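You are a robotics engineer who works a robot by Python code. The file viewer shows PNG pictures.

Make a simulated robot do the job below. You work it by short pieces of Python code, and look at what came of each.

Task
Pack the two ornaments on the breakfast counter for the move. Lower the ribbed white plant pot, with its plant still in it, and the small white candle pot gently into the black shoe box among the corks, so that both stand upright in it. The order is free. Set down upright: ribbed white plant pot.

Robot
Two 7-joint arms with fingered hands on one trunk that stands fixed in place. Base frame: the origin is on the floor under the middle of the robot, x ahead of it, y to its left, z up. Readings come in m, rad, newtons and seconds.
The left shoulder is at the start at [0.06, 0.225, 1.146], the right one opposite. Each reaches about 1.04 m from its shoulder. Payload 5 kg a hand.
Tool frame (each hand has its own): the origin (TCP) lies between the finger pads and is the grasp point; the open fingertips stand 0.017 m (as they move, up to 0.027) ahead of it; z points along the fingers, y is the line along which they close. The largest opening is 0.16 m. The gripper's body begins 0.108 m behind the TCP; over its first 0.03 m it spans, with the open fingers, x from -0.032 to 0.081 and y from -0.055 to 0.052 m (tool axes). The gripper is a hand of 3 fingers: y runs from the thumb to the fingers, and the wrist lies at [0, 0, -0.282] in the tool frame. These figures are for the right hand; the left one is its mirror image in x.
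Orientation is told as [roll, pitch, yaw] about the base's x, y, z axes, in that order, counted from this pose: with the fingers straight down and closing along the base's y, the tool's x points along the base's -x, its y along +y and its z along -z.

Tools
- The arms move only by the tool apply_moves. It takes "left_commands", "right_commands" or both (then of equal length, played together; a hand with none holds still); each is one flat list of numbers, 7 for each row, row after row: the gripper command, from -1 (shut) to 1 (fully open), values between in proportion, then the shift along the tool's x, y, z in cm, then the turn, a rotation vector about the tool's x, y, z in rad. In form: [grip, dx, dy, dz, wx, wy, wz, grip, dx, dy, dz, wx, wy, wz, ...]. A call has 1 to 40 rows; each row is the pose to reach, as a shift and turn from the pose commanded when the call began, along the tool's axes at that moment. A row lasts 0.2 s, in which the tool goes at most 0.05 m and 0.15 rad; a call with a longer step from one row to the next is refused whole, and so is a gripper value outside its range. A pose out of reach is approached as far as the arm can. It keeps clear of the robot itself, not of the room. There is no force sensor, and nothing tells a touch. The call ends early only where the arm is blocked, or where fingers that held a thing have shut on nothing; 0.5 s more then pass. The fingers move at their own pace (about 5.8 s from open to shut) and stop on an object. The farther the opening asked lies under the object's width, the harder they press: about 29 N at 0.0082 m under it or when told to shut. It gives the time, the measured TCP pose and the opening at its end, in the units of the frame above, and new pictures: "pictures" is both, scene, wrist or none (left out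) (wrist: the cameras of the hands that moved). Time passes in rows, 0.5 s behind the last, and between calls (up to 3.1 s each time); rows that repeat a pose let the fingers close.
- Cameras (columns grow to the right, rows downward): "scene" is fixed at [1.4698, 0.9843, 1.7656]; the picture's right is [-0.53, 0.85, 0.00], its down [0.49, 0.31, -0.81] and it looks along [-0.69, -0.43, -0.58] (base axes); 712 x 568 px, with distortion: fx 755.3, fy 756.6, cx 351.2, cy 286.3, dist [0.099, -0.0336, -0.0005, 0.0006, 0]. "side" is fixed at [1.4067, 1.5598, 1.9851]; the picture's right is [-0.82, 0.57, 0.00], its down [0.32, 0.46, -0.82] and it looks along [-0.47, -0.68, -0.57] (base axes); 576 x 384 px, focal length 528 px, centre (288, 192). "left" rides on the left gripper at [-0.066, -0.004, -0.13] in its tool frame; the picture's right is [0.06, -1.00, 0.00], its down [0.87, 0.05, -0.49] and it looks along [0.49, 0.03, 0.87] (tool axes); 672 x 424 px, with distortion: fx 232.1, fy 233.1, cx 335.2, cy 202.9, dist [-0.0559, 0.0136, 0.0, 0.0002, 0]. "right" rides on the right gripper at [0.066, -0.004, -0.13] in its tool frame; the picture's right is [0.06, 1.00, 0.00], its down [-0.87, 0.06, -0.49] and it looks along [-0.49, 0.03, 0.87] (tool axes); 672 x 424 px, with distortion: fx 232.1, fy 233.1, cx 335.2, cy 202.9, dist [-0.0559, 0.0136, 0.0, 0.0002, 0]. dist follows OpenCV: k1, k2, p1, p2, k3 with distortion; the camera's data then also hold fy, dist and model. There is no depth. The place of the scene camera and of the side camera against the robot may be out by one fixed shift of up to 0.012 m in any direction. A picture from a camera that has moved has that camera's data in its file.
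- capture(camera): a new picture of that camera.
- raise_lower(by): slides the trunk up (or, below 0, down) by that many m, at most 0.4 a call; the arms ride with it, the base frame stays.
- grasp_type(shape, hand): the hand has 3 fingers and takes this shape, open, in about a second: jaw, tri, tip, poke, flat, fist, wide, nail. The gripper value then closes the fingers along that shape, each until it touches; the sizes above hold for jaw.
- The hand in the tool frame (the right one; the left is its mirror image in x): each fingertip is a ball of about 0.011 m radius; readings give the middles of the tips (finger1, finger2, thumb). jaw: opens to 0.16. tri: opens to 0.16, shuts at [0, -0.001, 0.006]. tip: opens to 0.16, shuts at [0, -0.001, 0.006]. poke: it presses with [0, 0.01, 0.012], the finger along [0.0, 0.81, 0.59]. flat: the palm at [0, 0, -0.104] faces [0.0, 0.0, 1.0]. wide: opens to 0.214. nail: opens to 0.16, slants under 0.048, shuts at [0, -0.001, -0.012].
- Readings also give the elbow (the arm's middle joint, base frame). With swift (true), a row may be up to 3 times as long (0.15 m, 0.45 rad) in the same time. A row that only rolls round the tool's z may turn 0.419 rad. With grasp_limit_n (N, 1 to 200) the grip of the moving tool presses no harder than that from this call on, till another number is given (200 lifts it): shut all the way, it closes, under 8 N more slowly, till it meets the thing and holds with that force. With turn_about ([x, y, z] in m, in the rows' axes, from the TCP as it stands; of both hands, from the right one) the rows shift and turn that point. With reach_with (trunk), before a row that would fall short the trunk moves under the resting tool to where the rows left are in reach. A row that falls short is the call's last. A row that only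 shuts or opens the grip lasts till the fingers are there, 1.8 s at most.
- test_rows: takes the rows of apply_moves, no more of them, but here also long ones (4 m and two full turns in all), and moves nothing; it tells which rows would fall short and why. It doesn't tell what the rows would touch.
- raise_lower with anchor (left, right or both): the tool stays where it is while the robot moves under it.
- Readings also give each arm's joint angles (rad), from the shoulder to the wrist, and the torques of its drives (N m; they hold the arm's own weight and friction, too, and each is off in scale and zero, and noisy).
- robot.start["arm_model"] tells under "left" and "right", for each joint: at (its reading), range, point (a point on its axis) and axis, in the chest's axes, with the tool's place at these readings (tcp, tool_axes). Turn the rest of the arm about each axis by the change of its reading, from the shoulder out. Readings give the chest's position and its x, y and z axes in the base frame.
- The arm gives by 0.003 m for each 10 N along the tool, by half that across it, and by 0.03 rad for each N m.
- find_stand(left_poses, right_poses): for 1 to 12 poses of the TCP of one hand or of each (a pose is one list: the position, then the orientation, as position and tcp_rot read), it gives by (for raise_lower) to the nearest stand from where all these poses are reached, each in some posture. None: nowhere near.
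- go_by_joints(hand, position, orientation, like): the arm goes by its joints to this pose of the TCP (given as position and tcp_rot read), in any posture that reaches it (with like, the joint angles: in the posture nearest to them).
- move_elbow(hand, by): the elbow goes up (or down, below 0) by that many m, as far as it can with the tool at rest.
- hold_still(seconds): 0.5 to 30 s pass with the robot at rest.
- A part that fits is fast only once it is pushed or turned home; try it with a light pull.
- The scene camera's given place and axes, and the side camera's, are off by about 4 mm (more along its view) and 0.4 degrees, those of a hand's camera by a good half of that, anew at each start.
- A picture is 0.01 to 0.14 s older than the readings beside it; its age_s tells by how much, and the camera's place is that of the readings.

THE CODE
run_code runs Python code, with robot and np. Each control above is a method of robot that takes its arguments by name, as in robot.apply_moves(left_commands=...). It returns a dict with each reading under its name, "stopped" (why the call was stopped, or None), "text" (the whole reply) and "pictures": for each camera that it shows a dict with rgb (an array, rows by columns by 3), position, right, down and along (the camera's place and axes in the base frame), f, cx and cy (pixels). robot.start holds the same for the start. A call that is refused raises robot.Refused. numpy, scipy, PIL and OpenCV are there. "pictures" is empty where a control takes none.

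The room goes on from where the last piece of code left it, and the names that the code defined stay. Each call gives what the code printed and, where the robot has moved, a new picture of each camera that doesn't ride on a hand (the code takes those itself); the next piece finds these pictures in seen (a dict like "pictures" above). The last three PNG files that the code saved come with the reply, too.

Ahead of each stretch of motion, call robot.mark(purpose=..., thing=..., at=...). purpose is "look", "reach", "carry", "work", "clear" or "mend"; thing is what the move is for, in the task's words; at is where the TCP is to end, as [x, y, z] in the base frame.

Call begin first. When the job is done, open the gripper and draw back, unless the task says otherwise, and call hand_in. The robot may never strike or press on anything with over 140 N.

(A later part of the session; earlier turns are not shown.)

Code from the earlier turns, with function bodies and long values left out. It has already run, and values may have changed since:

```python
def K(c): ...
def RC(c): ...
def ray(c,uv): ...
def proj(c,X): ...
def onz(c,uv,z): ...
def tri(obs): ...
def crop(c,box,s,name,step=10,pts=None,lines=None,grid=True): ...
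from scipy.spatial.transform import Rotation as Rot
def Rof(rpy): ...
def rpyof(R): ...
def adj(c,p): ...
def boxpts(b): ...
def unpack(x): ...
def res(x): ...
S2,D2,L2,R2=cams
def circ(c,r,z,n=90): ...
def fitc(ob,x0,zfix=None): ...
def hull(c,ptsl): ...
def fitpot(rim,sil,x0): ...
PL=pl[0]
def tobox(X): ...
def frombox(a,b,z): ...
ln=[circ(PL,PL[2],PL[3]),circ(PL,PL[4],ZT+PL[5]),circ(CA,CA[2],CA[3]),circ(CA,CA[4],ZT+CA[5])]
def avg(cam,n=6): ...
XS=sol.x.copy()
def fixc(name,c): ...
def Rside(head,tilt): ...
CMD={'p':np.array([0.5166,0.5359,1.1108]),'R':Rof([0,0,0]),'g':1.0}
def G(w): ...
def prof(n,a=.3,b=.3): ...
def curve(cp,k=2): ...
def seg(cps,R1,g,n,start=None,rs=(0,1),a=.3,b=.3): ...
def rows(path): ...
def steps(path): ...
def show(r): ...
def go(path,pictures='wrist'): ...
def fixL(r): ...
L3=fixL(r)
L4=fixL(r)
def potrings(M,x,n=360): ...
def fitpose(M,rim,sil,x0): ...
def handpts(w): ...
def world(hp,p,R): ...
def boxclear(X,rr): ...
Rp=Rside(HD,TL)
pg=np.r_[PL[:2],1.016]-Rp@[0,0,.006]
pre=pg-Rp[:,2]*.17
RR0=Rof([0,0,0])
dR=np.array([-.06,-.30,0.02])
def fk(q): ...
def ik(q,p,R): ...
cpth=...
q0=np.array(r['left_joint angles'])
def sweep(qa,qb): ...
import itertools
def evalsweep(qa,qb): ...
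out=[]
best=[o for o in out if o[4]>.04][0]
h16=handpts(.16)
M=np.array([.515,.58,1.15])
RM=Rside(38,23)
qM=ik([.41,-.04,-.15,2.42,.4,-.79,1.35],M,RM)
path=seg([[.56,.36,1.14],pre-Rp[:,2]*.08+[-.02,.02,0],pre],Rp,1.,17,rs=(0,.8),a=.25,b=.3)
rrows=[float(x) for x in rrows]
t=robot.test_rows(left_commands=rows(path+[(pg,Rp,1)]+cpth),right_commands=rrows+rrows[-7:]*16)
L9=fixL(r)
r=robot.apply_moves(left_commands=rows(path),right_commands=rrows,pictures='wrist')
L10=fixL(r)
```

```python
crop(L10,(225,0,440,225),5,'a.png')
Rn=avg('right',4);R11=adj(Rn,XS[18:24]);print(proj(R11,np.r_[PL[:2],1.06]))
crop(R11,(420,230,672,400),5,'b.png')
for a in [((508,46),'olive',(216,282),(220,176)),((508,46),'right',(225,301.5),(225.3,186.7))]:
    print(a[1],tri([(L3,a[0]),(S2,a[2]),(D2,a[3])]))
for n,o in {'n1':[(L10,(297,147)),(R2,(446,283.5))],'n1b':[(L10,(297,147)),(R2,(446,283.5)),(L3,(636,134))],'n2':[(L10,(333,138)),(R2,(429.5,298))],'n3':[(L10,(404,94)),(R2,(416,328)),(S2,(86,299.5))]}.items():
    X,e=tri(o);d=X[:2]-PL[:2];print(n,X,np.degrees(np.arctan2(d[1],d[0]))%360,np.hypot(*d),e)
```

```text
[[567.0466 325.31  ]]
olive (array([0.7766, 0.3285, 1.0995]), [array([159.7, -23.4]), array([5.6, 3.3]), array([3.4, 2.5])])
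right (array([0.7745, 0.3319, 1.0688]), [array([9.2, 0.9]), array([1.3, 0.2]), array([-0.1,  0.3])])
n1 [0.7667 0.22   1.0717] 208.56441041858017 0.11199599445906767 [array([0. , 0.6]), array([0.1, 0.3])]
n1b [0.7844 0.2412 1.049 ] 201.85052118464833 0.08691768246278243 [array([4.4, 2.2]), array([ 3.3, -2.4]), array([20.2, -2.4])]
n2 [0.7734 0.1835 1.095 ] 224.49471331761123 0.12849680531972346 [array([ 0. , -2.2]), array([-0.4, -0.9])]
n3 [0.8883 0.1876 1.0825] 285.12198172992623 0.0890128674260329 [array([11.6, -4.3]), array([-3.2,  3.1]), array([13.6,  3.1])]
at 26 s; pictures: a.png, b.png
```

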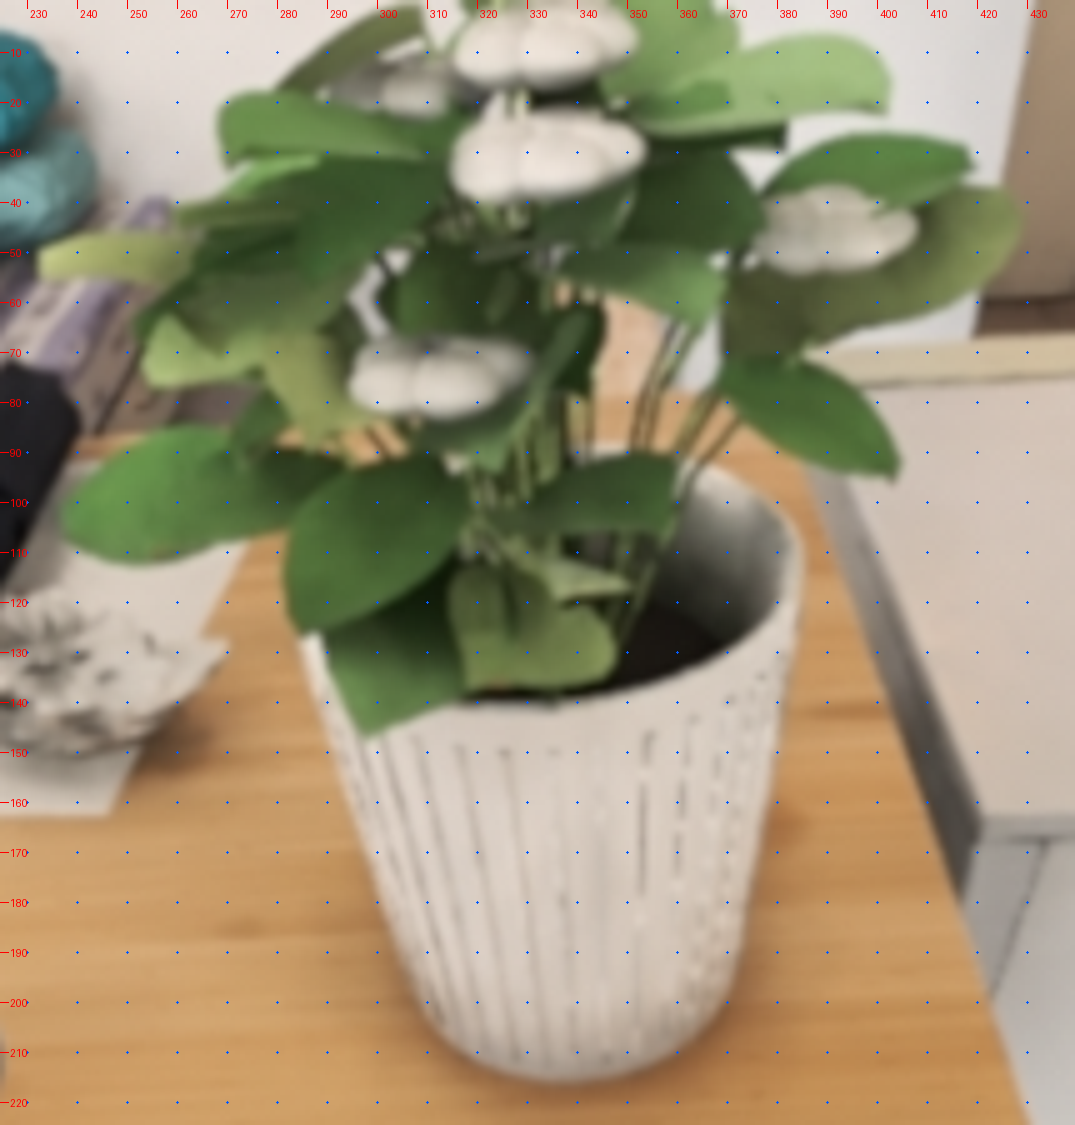

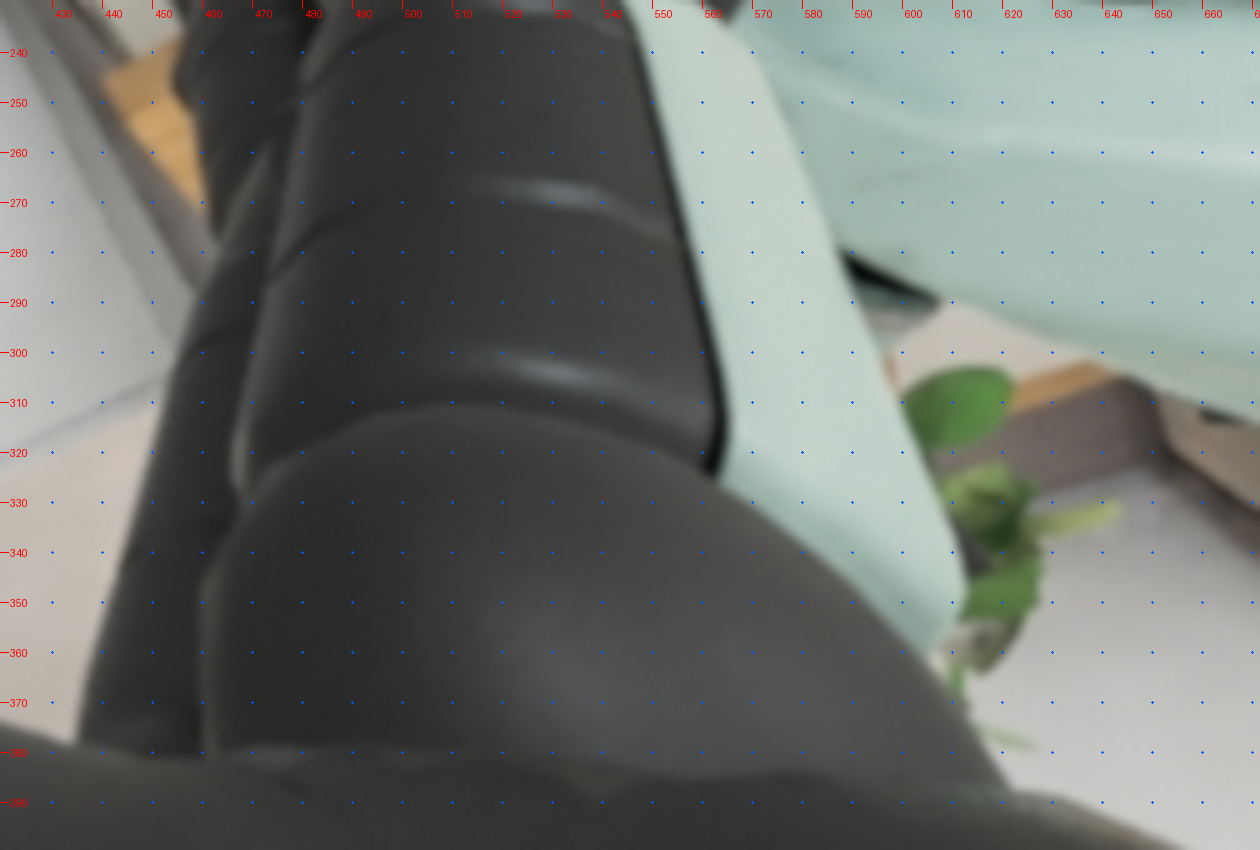

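```python
TL=19;Rp=Rside(45,TL);hdir=np.array([np.cos(np.radians(45)),np.sin(np.radians(45)),0])
mid=np.r_[PL[:2]+[-.002,.002],1.024]-hdir*.066
path=seg([mid-hdir*.035+[0,0,.006],mid],Rp,1.,7);print(steps(path).max(0))
r=go(path);r11=r;L11=fixL(r);L11['rgb']=avg('left',3)['rgb']
crop(L11,(130,0,540,330),3,'a.png',lines=ln[:2])
```

```text
[0.0208 0.0064]
stopped None
time_s 28.1
left_position [0.816, 0.2285, 1.0238]
left_tcp_rot [-0.002, -1.238, 0.787]
left_width 0.1598
left_fingertips [[-0.0151, 0.0913, 0.0059], [0.015, 0.0906, 0.0066], [-0.0003, -0.0926, 0.005]]
left_joint angles [-0.136, 1.023, 0.216, 1.536, 1.614, -1.653, 1.21]
left_joint torques [-9.91, -25.16, 4.9, -7.53, -1.32, -1.43, 0.01]
left_elbow [0.4188, 0.2296, 1.3285]
right_position [0.4697, -0.2842, 1.2351]
chest position [0.0001, 0.0, 1.1446]
cmd [0.8164 0.2289 1.024 ] [ 0.     -1.2392  0.7854]
at 28 s; pictures: scene, side, a.png
```

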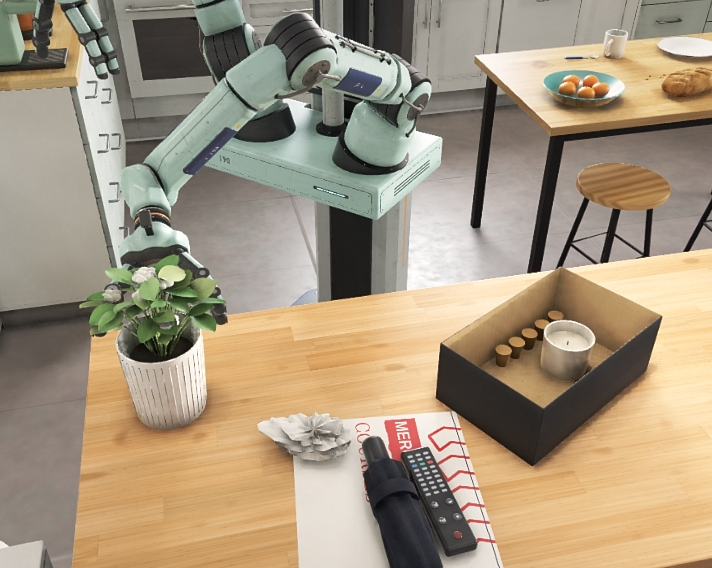

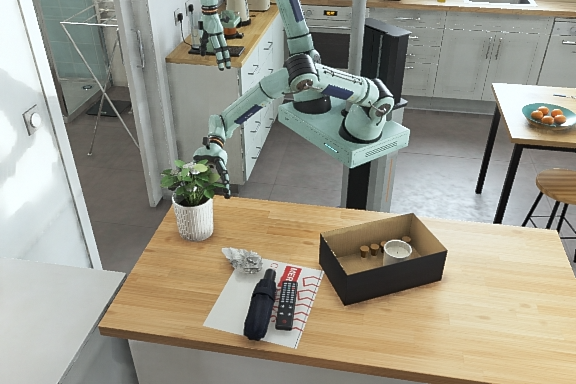

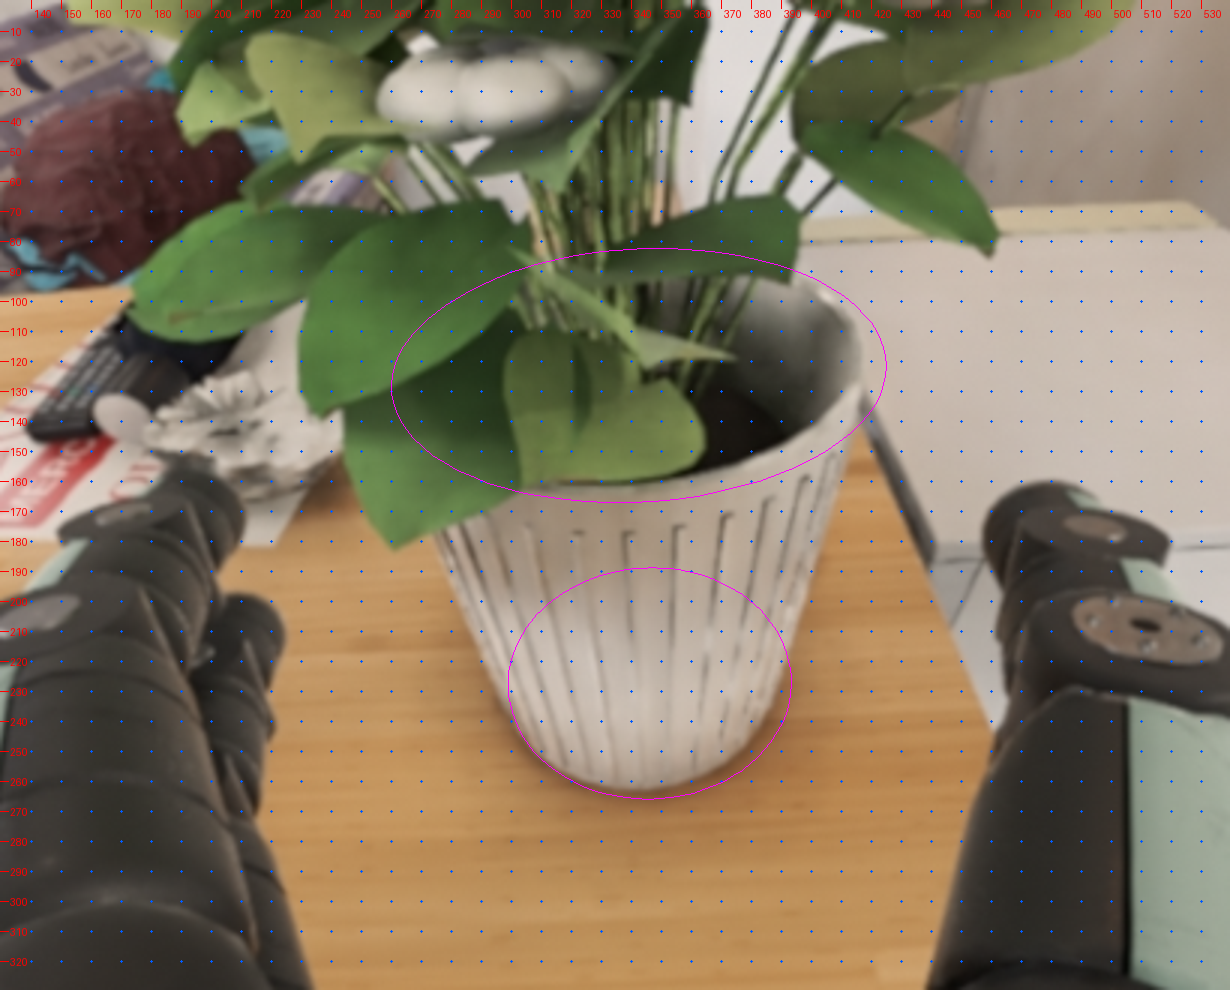

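```python
pl2=fitpot([(L11,[(417.5,122),(336,166),(380,159),(400,148),(410,104),(397,92.5)]),(L10,[(385,110),(335,141.5),(375,96),(370,133)]),(S2,[(115.2,342),(150,363),(200.5,333)])],
 [(L11,[(342,263),(320,258),(305,246),(296,232),(365,257),(380,245),(388,230),(275,178),(286,206),(410,160),(400,193)]),(L10,[(338,216),(320,211.5),(308,199),(356,211),(368,200),(293,150),(303,182),(380,148),(375,175)]),(L3,[(438.5,10),(450,42),(470,59.5),(500,63.5)]),(L4,[(492,10),(500,35),(520,55),(545,63),(620,65)])],list(PL));print(pl2)
PL2=pl2[0]
lv={'n1':((297.5,147),(261,183)),'n0':((284.5,127.5),(235.5,138.5)),'n2r':((348,128),(364.5,146)),'n2b':((333,137.5),(330,159.5)),'n3':((352,117),(376,119)),'n4':((359,106),(393,94)),'n5':((403.5,96),(459.5,85)),'right':((236.5,103),(173,99)),'n6':((256,77),(194,48.5)),'n7':((284.5,87),(229,54)),'fl':((294.5,77),(255,32)),'n8':((324,94),(316,64))}
LV=[]
for n,(a,b) in lv.items():
    X,e=tri([(L10,a),(L11,b)]+([(R2,(446,283.5))] if n=='n1' else []));d=X[:2]-PL2[:2];LV.append(X)
    print(n,X,round(np.degrees(np.arctan2(d[1],d[0]))%360),np.hypot(*d).round(3),e)
LV=np.array(LV);h12=handpts(.114)
for tl in[15,19]:
  for hd in[25,35,45,55,65,75]:
    R=Rside(hd,tl);p=np.r_[PL2[:2],1.016]-R@[0,0,.006];X=world(h12,p,R)
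    print(tl,hd,(np.linalg.norm(X[None]-LV[:,None],axis=2)-h12[:,3]).min(1).round(3))
```

```text
code6:3: RuntimeWarning: overflow encountered in cast
  pp=proj(c,np.vstack(ptsl)).astype(np.float32);return cv2.convexHull(pp)
(array([0.8629, 0.2764, 0.0613, 1.0408, 0.0549, 0.0056]), array([ 1.8000e+00, -5.0000e-01, -1.6000e+00, -2.0000e-01,  2.2000e+00,  2.0000e-01, -1.1000e+00,  6.0000e-01, -1.4000e+00, -1.1000e+00, -2.7000e+00,
       -4.0000e-01,  2.0000e+00,  9.0000e-01,  9.0000e-01,  1.3000e+00, -4.0000e-01,  1.5000e+00,  1.8000e+00,  1.0000e+00,  7.0000e-01,  2.0000e-01,
       -1.0000e+00, -4.0000e-01, -1.0000e-01,  4.0000e-01,  1.0000e+00,  5.0000e-01,  7.0000e-01,  1.6000e+00,  1.5000e+00, -1.3000e+00, -5.0000e-01,
       -2.2000e+00, -1.6000e+00, -1.7000e+00, -1.3000e+00,  4.7475e+11,  4.7475e+11,  4.7475e+11,  4.7475e+11,  4.7475e+11, -1.0000e-01]))
n1 [0.7682 0.2213 1.0706] 210 0.11 [array([0.2, 0.2]), array([0.2, 1.7]), array([0.3, 0.4])]
n0 [0.7724 0.2412 1.0794] 201 0.097 [array([-0. , -0.5]), array([0.1, 1.1])]
n2r [0.8243 0.2174 1.06  ] 237 0.07 [array([-0.6,  1.3]), array([ 1.3, -2.4])]
n2b [0.7967 0.2114 1.0692] 224 0.093 [array([-2.3, -0.6]), array([4.8, 1.3])]
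n3 [0.8285 0.2152 1.072 ] 241 0.07 [array([-0.1, -0.3]), array([0.1, 0.6])]
n4 [0.8286 0.2074 1.0854] 244 0.077 [array([-0.4, -0.7]), array([0.7, 1.4])]
n5 [0.8983 0.2049 1.0679] 296 0.08 [array([-0.1, -0.5]), array([0.2, 0.8])]
right [0.7745 0.3306 1.072 ] 148 0.104 [array([-0. ,  0.5]), array([ 0. , -0.8])]
n6 [0.7908 0.3024 1.0993] 160 0.077 [array([-0.3,  0.7]), array([ 0.5, -1.3])]
n7 [0.7849 0.2483 1.1058] 200 0.083 [array([-0.5,  0.8]), array([ 1.1, -1.9])]
fl [0.7978 0.25   1.1092] 202 0.07 [array([-0.3,  0.3]), array([ 0.6, -0.6])]
n8 [0.8002 0.2196 1.1026] 222 0.085 [array([-0.9,  0.2]), array([ 2.2, -0.5])]
15 25 [-0.007  0.005  0.022  0.012  0.03   0.037  0.039  0.014  0.038  0.03   0.04   0.033]
15 35 [-0.008  0.007  0.025  0.008  0.031  0.034  0.034  0.022  0.04   0.035  0.044  0.029]
15 45 [-0.006  0.01   0.031  0.007  0.032  0.029  0.029  0.03   0.043  0.039  0.049  0.029]
15 55 [-0.     0.012  0.031  0.008  0.03   0.026  0.025  0.037  0.047  0.041  0.048  0.031]
15 65 [0.006 0.015 0.029 0.006 0.029 0.025 0.023 0.042 0.051 0.043 0.049 0.034]
15 75 [0.011 0.019 0.022 0.002 0.027 0.027 0.021 0.046 0.055 0.045 0.051 0.037]
19 25 [-0.001 -0.001  0.017  0.01   0.025  0.032  0.037  0.011  0.033  0.025  0.035  0.024]
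19 35 [-0.001  0.001  0.021  0.007  0.026  0.028  0.032  0.019  0.035  0.027  0.038  0.022]
19 45 [-0.006  0.003  0.027  0.006  0.028  0.023  0.026  0.028  0.039  0.031  0.041  0.022]
19 55 [-0.006  0.005  0.03   0.007  0.026  0.02   0.021  0.035  0.044  0.034  0.042  0.023]
19 65 [0.002 0.01  0.028 0.    0.026 0.019 0.018 0.041 0.049 0.037 0.043 0.026]
19 75 [ 0.009  0.014  0.02  -0.004  0.024  0.021  0.016  0.046  0.054  0.04   0.046  0.03 ]
at 28 s; pictures: none, as the robot has not moved
```

```python
pl2=fitpot([(L11,[(417.5,122),(336,166),(380,159),(400,148),(410,104),(397,92.5)]),(L10,[(385,110),(335,141.5),(375,96),(370,133)])],
 [(L11,[(342,263),(320,258),(305,246),(296,232),(365,257),(380,245),(388,230),(275,178),(286,206),(410,160),(400,193)]),(L10,[(338,216),(320,211.5),(308,199),(356,211),(368,200),(293,150),(303,182),(380,148),(375,175)]),(L3,[(438.5,10),(450,42),(470,59.5),(500,63.5)])],list(PL));print(pl2);PL2=pl2[0]
def handpts(w):
    o=[];ty=w/2+.011
    for x,sg,rr in[(-.015,1,.0115),(.015,1,.0115),(0,-1,.013)]:
        dip=np.interp(w,[.066,.108,.16],[.055,.071,.0865]);pip=np.interp(w,[.066,.108,.14,.16],[.069,.073,.074,.071])
        J=np.array([[x,sg*.035,-.11,rr+.002],[x,sg*pip,-.057,rr+.003],[x,sg*dip,-.018,rr+.0005],[x,sg*ty,.006,.0115]])
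        for a,b in zip(J,J[1:]): o+=list(np.linspace(a,b,12))
    for x in np.linspace(-.026,.026,9):
        for y in np.linspace(-.05,.05,20):
            for z in np.linspace(-.113,-.16,8): o.append([x,y,z,.006])
    for z in np.linspace(-.17,-.24,6): o.append([0,0,z,.036])
    o.append([0,0,-.282,.065]);o.append([-.072,-.005,-.143,.018])
    return np.array(o)
h12=handpts(.114);hp=handpts(.134)
for tl in[15,17,19]:
  for dep in[.023,.026]:
    row=[]
    for hd in[45,55,60,65,70]:
        R=Rside(hd,tl);p=np.r_[PL2[:2],1.0405-dep]-R@[0,0,.006];X=world(h12,p,R)
        row.append((np.linalg.norm(X[None]-LV[:,None],axis=2)-h12[:,3]).min())
    row2=[]
    for rel in[10,30,45,55]:
        R=Rside(rel-15.7,tl)
        row2.append(max(boxclear(world(hp,frombox(.066,vv,.904+.141-dep)-R@[0,0,.006],R),hp[:,3]).min() for vv in[-.012,-.006,0,.006,.012]))
    print(tl,dep,'leaves',np.round(row,3),'box',np.round(row2,3))
Rp=Rside(65,18);pg=np.r_[PL2[:2],1.016]-Rp@[0,0,.006]
Rq=Rside(33,18);pq=frombox(.066,.008,1.0205)-Rq@[0,0,.006]
print(ik(r['left_joint angles'],pg,Rp))
cpth=seg([pg+[0,0,.13],(pg+pq)/2+[0,0,.17],pq+[0,0,.16],pq],Rq,1,12,start=(pg,Rp))+seg([pq-Rq[:,2]*.16],Rq,1,3,start=(pq,Rq))
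print(robot.test_rows(left_commands=rows([(pg,Rp,1)]+cpth))['text'])
```

```text
(array([0.8638, 0.2775, 0.0616, 1.0394, 0.0559, 0.006 ]), array([ 1.4,  0.2, -1. ,  0.1,  1.3, -0.7, -1.2,  1. , -1.8, -0.7,  0.3,  0.6,  1.4, -0. ,  1.1,  1.7,  1.3,  0.8,  0.5, -1.2, -0.4, -0.5,  0.2,
        1.3,  0.2,  0.7,  1.8,  1.8, -1.1, -0.2, -1.1, -1.2, -1.9, -1.9, -0. ]))
15 0.023 leaves [-0.003 -0.002  0.002  0.003  0.001] box [0.003 0.006 0.007 0.007]
15 0.026 leaves [-0.005  0.001  0.004  0.005  0.004] box [0.001 0.004 0.004 0.004]
17 0.023 leaves [-0.005 -0.004 -0.     0.001 -0.002] box [0.004 0.008 0.011 0.008]
17 0.026 leaves [-0.003 -0.002  0.002  0.002  0.   ] box [0.001 0.005 0.008 0.008]
19 0.023 leaves [-0.006 -0.006 -0.002 -0.002 -0.005] box [0.004 0.009 0.013 0.008]
19 0.026 leaves [-0.005 -0.004  0.    -0.001 -0.003] box [0.002 0.006 0.01  0.008]
[-0.1653  1.3161  0.1903  0.8759  1.8801 -1.8337  1.0389]
every row is in reach
left fingertips at the last pose, as now bent (base frame): [[0.398, 0.745, 1.084], [0.391, 0.741, 1.055], [0.493, 0.589, 1.07]]
at 28 s; pictures: scene, side
```

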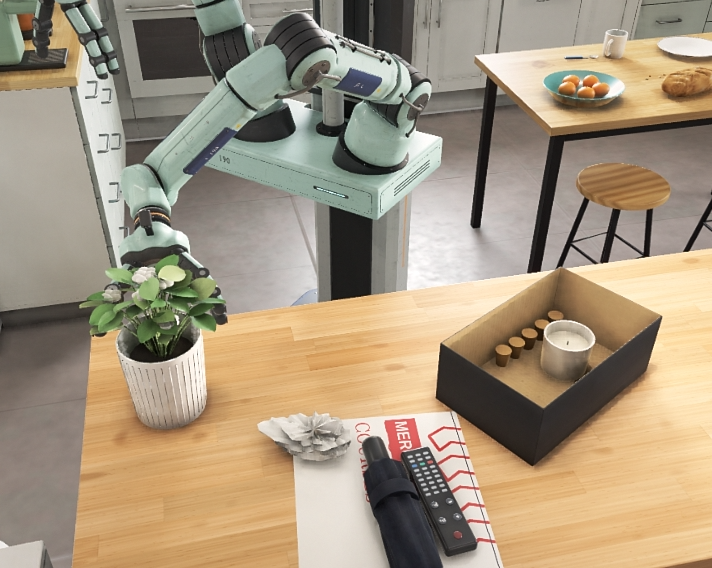

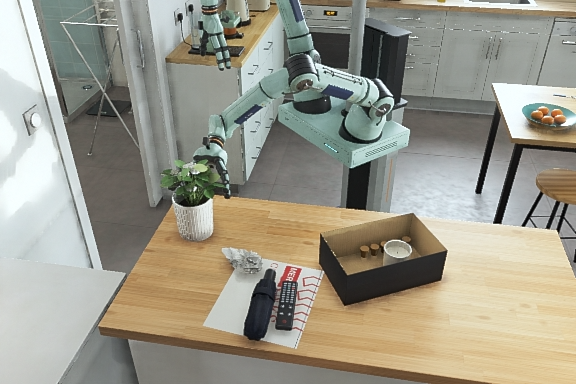

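```python
TL=17;Rp=Rside(62,TL);PC=np.array([.8638,.2772]);pg=np.r_[PC,1.0145]-Rp@[0,-.0015,.0055]
h2=np.array([np.cos(np.radians(62)),np.sin(np.radians(62)),0])
path=seg([pg-h2*.028,pg],Rp,G(.146),7,rs=(0,.85),b=.45);print(steps(path).max(0))
h15=handpts(.146)
for p,R,g in path:
    X=world(h15,p,R);print((np.linalg.norm(X[None]-LV[:,None],axis=2)-h15[:,3]).min().round(3),(np.linalg.norm(X[:,:2]-PC,axis=1)-h15[:,3]-.0616).min().round(3))
robot.mark(purpose='reach',thing='ribbed white plant pot',at=[float(x) for x in pg])
r=go(path);r12=r;L12=fixL(r)
crop(L12,(0,0,672,424),2,'a.png',lines=[circ(PC,.0616,1.04),circ(PC,.056,.905)],step=20,pts=list(LV))
S12=fixc('scene',avg('scene',3));crop(S12,(50,200,270,440),4,'b.png',lines=ln[:2],grid=False)
```

```text
[0.0125 0.0833]
0.025 0.026
0.016 0.022
0.008 0.016
0.002 0.011
0.001 0.009
0.002 0.009
0.003 0.008
stopped None
time_s 29.8
left_position [0.8598, 0.2739, 1.0173]
left_tcp_rot [-0.004, -1.277, 1.091]
left_width 0.1457
left_fingertips [[-0.015, 0.083, 0.0069], [0.0144, 0.0826, 0.0061], [0.0, -0.0852, 0.0057]]
left_joint angles [-0.162, 1.272, 0.166, 0.988, 1.834, -1.792, 1.079]
left_joint torques [-10.84, -27.98, 2.85, -9.02, -1.48, -1.27, -0.01]
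left_elbow [0.4488, 0.1849, 1.2453]
right_position [0.4697, -0.2841, 1.2351]
chest position [-0.0, 0.0001, 1.1446]
cmd [0.86   0.2733 1.0161] [ 0.     -1.2741  1.0821]
at 30 s; pictures: scene, side, a.png, b.png
```

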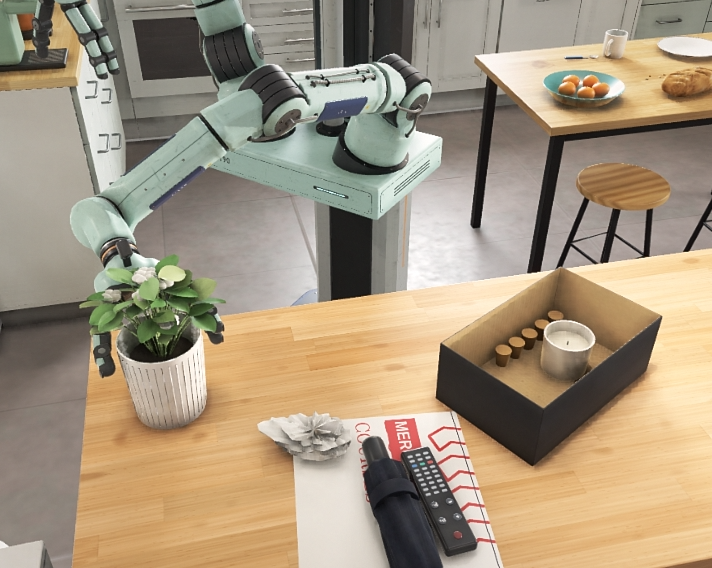

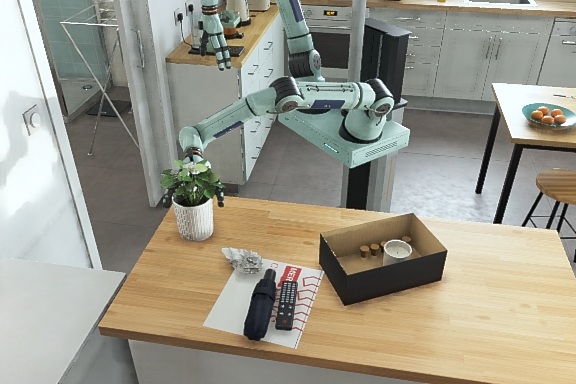

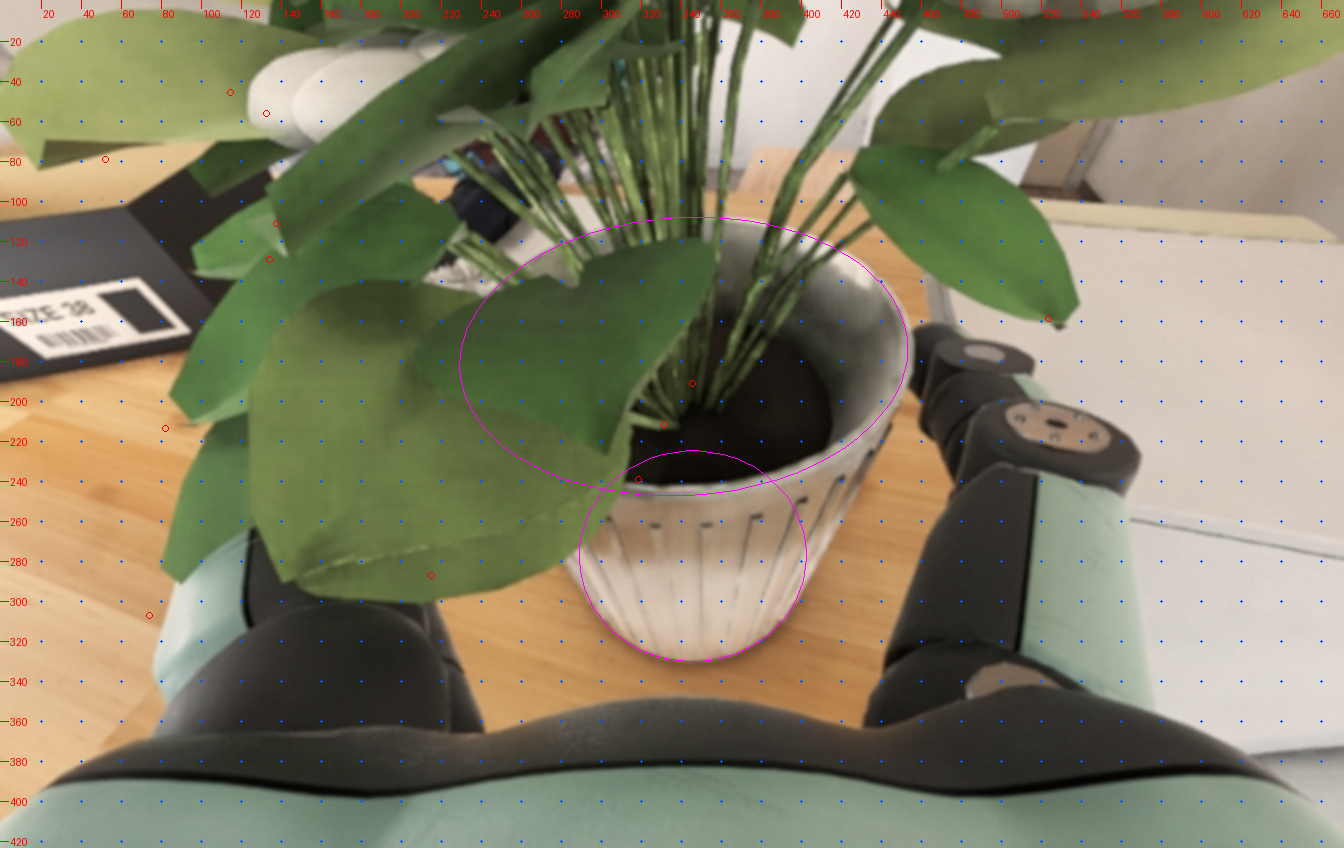

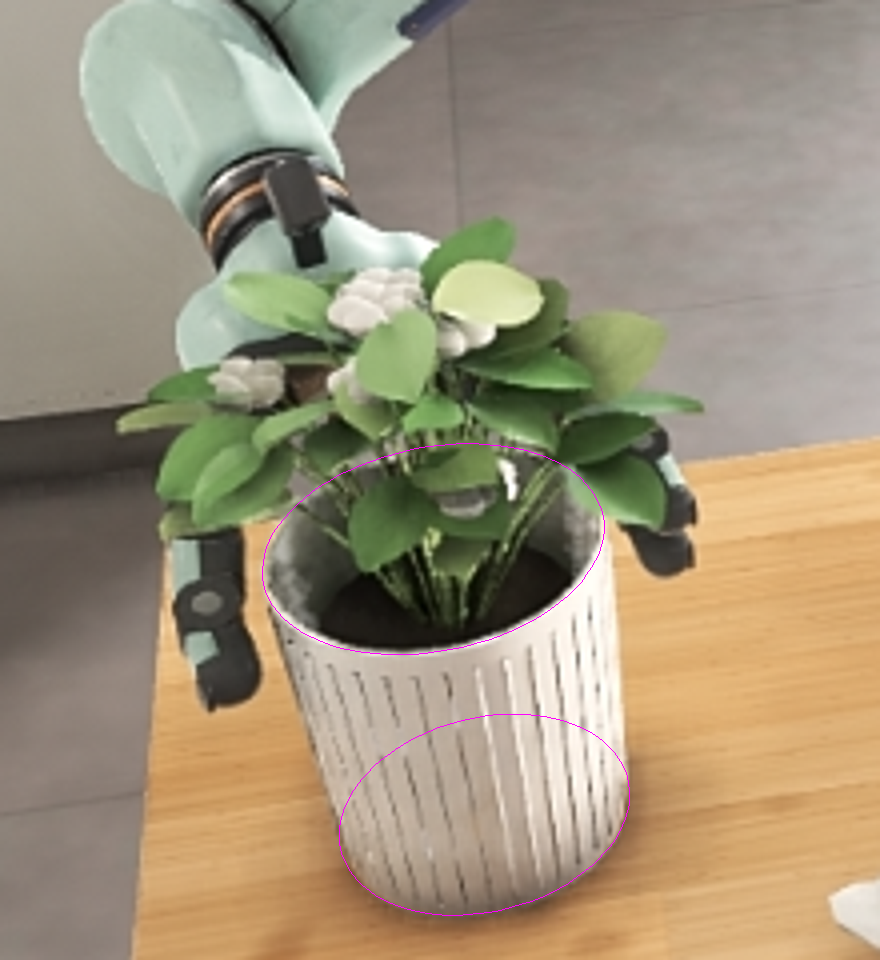

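```python
r=robot.apply_moves(left_commands=[-1.,0,0,0,0,0,0],grasp_limit_n=30,pictures='wrist');CMD['g']=-1.;show(r);r13=r;L13=fixL(r)
crop(L13,(0,0,672,424),2,'a.png',lines=[circ(PC,.0616,1.04),circ(PC,.056,.905)],step=20)
S13=fixc('scene',avg('scene',3));crop(S13,(50,200,270,440),4,'b.png',lines=ln[:2],grid=False)
D13=fixc('side',avg('side',3));crop(D13,(150,140,240,250),9,'c.png',lines=ln[:2],grid=False)
```

```text
stopped None
time_s 32.1
left_position [0.8614, 0.2717, 1.0166]
left_tcp_rot [-0.001, -1.278, 1.086]
left_width 0.1064
left_fingertips [[-0.0153, 0.0631, 0.0063], [0.0152, 0.062, 0.0058], [0.0006, -0.0685, 0.0049]]
left_joint angles [-0.162, 1.272, 0.166, 0.986, 1.834, -1.792, 1.077]
left_joint torques [-10.96, -27.63, 3.81, -9.42, -1.32, -1.6, -0.03]
left_elbow [0.4496, 0.1868, 1.2431]
right_position [0.4699, -0.2843, 1.235]
chest position [0.0003, 0.0, 1.1446]
cmd [0.86   0.2733 1.0161] [ 0.     -1.2741  1.0821]
at 32 s; pictures: scene, side, a.png, b.png, c.png
```

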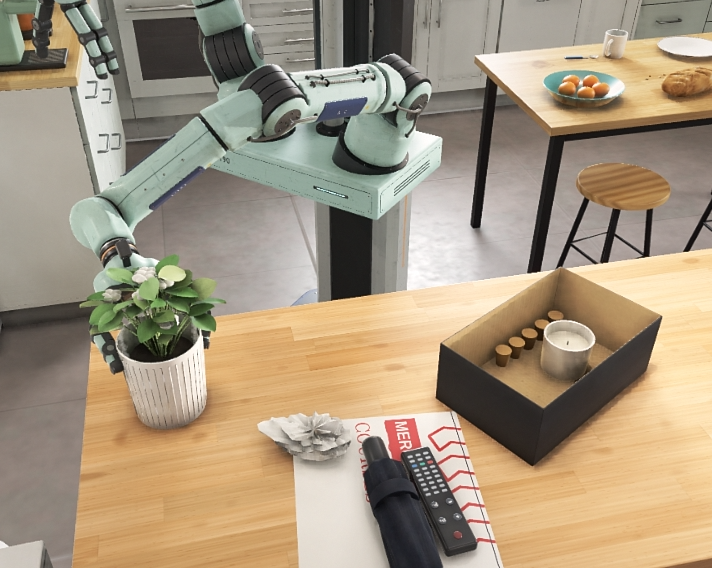

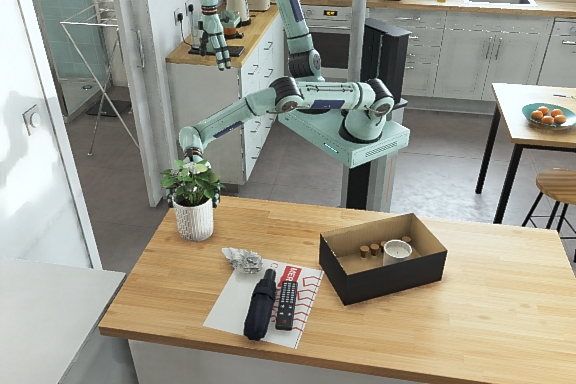

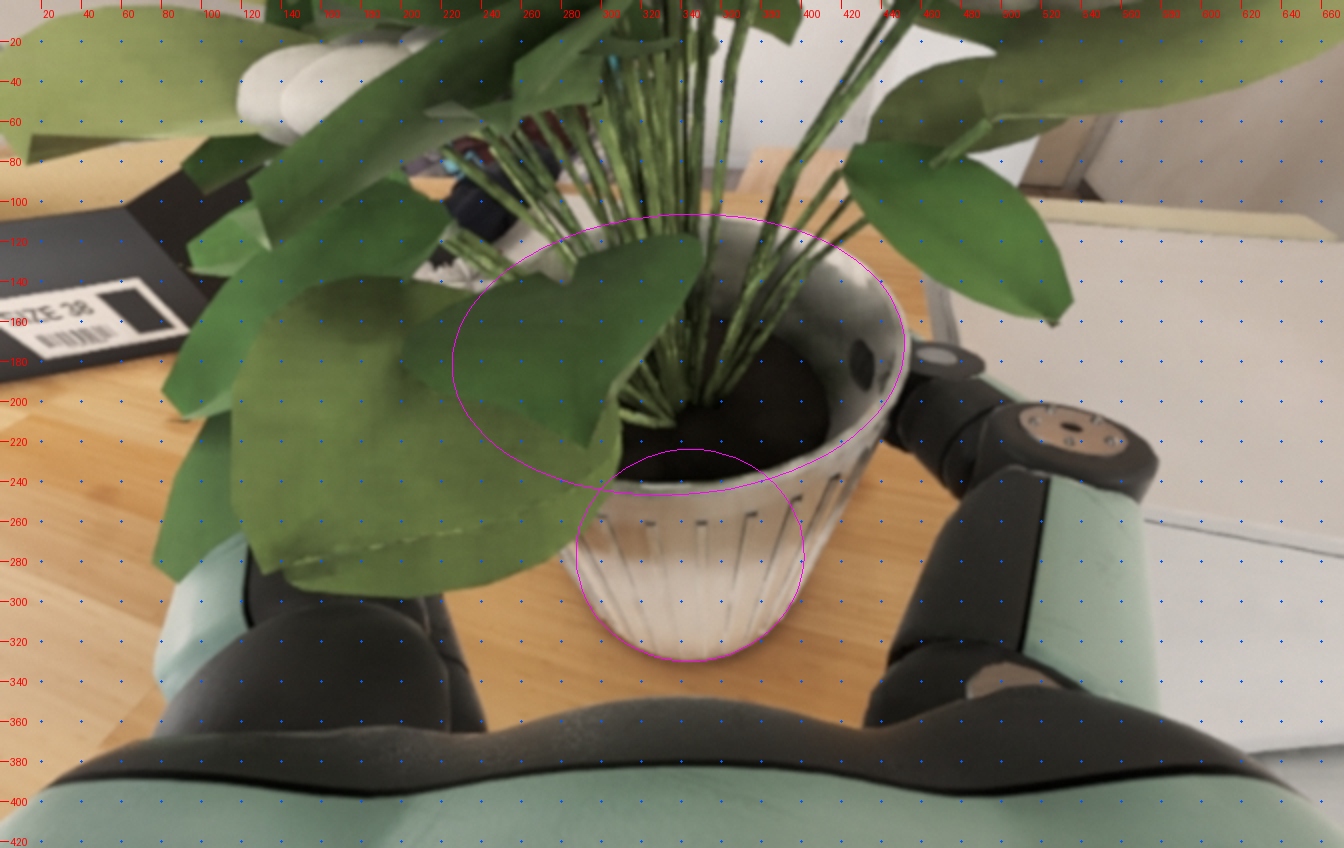

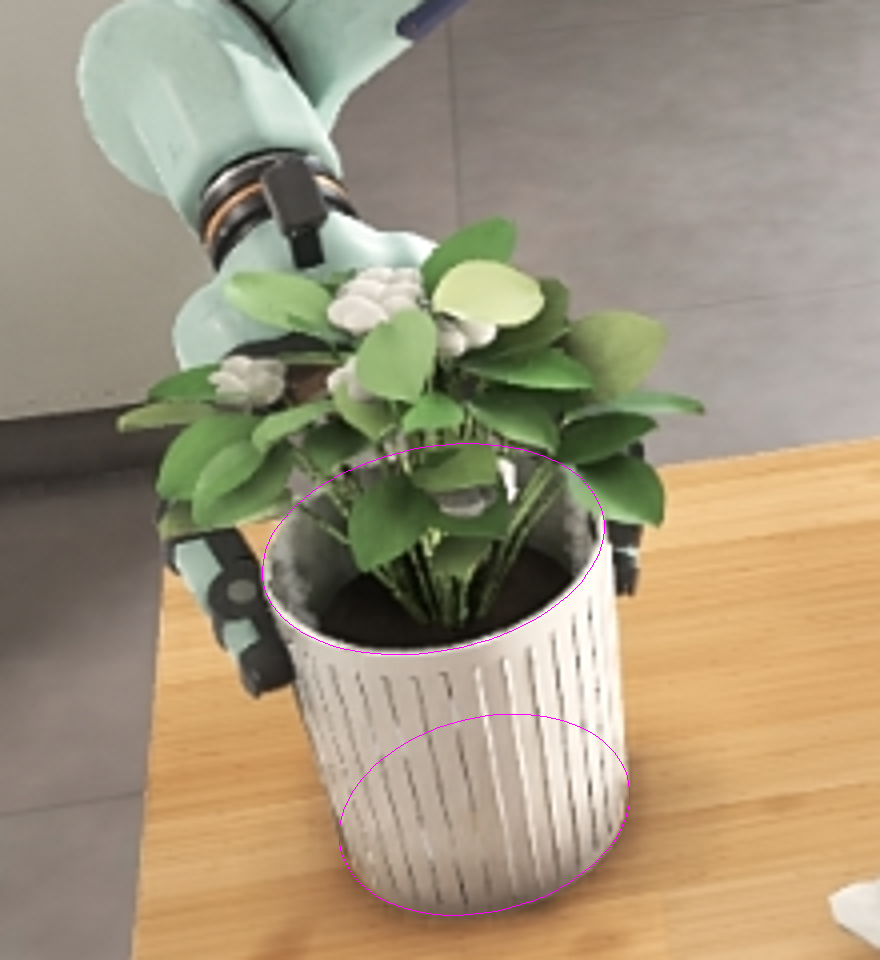

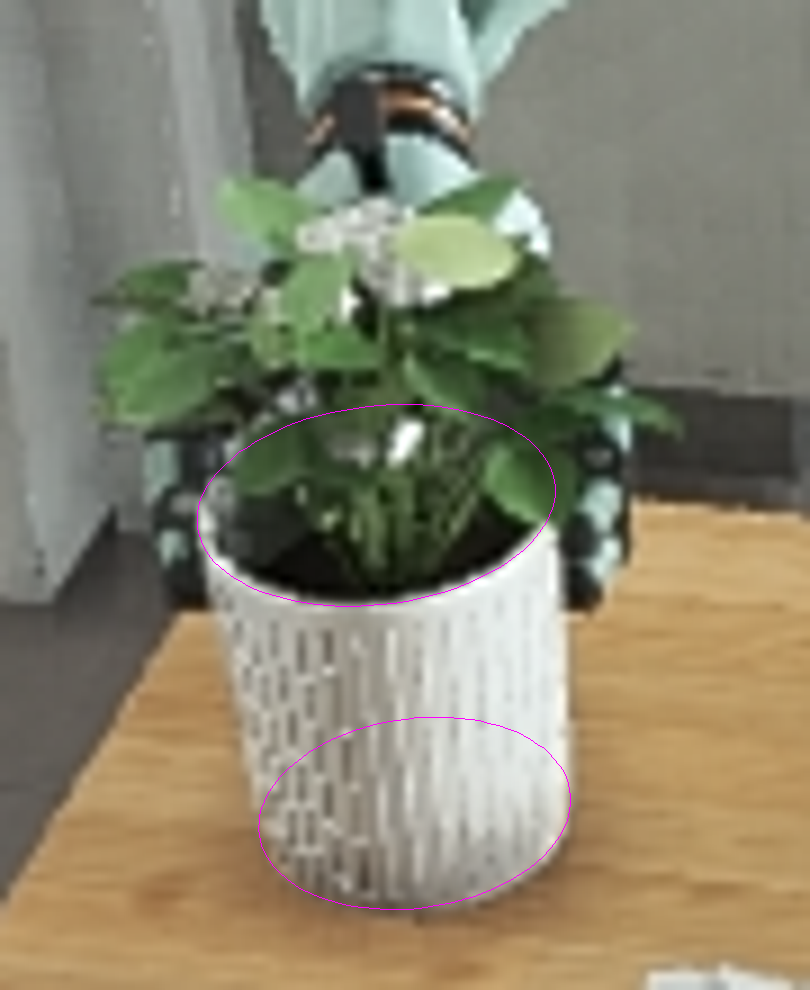

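```python
Rq=Rside(33,TL);pq=frombox(.067,.008,1.0145+.0045)-Rq@[0,-.003,.0055]
robot.mark(purpose='carry',thing='ribbed white plant pot',at=[float(x) for x in pq])
r=go(seg([pg+[0,0,.03]],Rp,-1.,5,a=.5,b=.3));r14=r;L14=fixL(r)
def moved(lines,ra,rb):
    Ra,Rb=Rof(ra['left_tcp_rot']),Rof(rb['left_tcp_rot']);return [(g_-np.array(ra['left_position']))@Ra@Rb.T+np.array(rb['left_position']) for g_ in lines]
lw=[circ(PC,.0616,1.04),circ(PC,.056,.905)]
crop(L14,(0,0,672,424),2,'a.png',lines=moved(lw,r13,r),step=20)
S14=fixc('scene',avg('scene',3));crop(S14,(50,190,270,440),4,'b.png',lines=moved(ln[:2],r13,r),grid=False)
D14=fixc('side',avg('side',3));crop(D14,(150,135,240,250),8,'c.png',lines=moved(ln[:2],r13,r),grid=False)
```

```text
stopped None
time_s 33.6
left_position [0.8595, 0.2735, 1.0467]
left_tcp_rot [0.002, -1.274, 1.08]
left_width 0.106
left_fingertips [[-0.0153, 0.0631, 0.0063], [0.0152, 0.062, 0.0058], [0.0006, -0.0685, 0.0049]]
left_joint angles [-0.173, 1.223, 0.173, 1.005, 1.852, -1.801, 1.047]
left_joint torques [-12.96, -31.59, 2.87, -11.74, -2.72, -2.72, -0.11]
left_elbow [0.4437, 0.1907, 1.2662]
right_position [0.4702, -0.2841, 1.235]
chest position [0.0005, 0.0002, 1.1445]
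cmd [0.86   0.2733 1.0461] [-0.     -1.2741  1.0821]
at 34 s; pictures: scene, side, a.png, b.png, c.png
```

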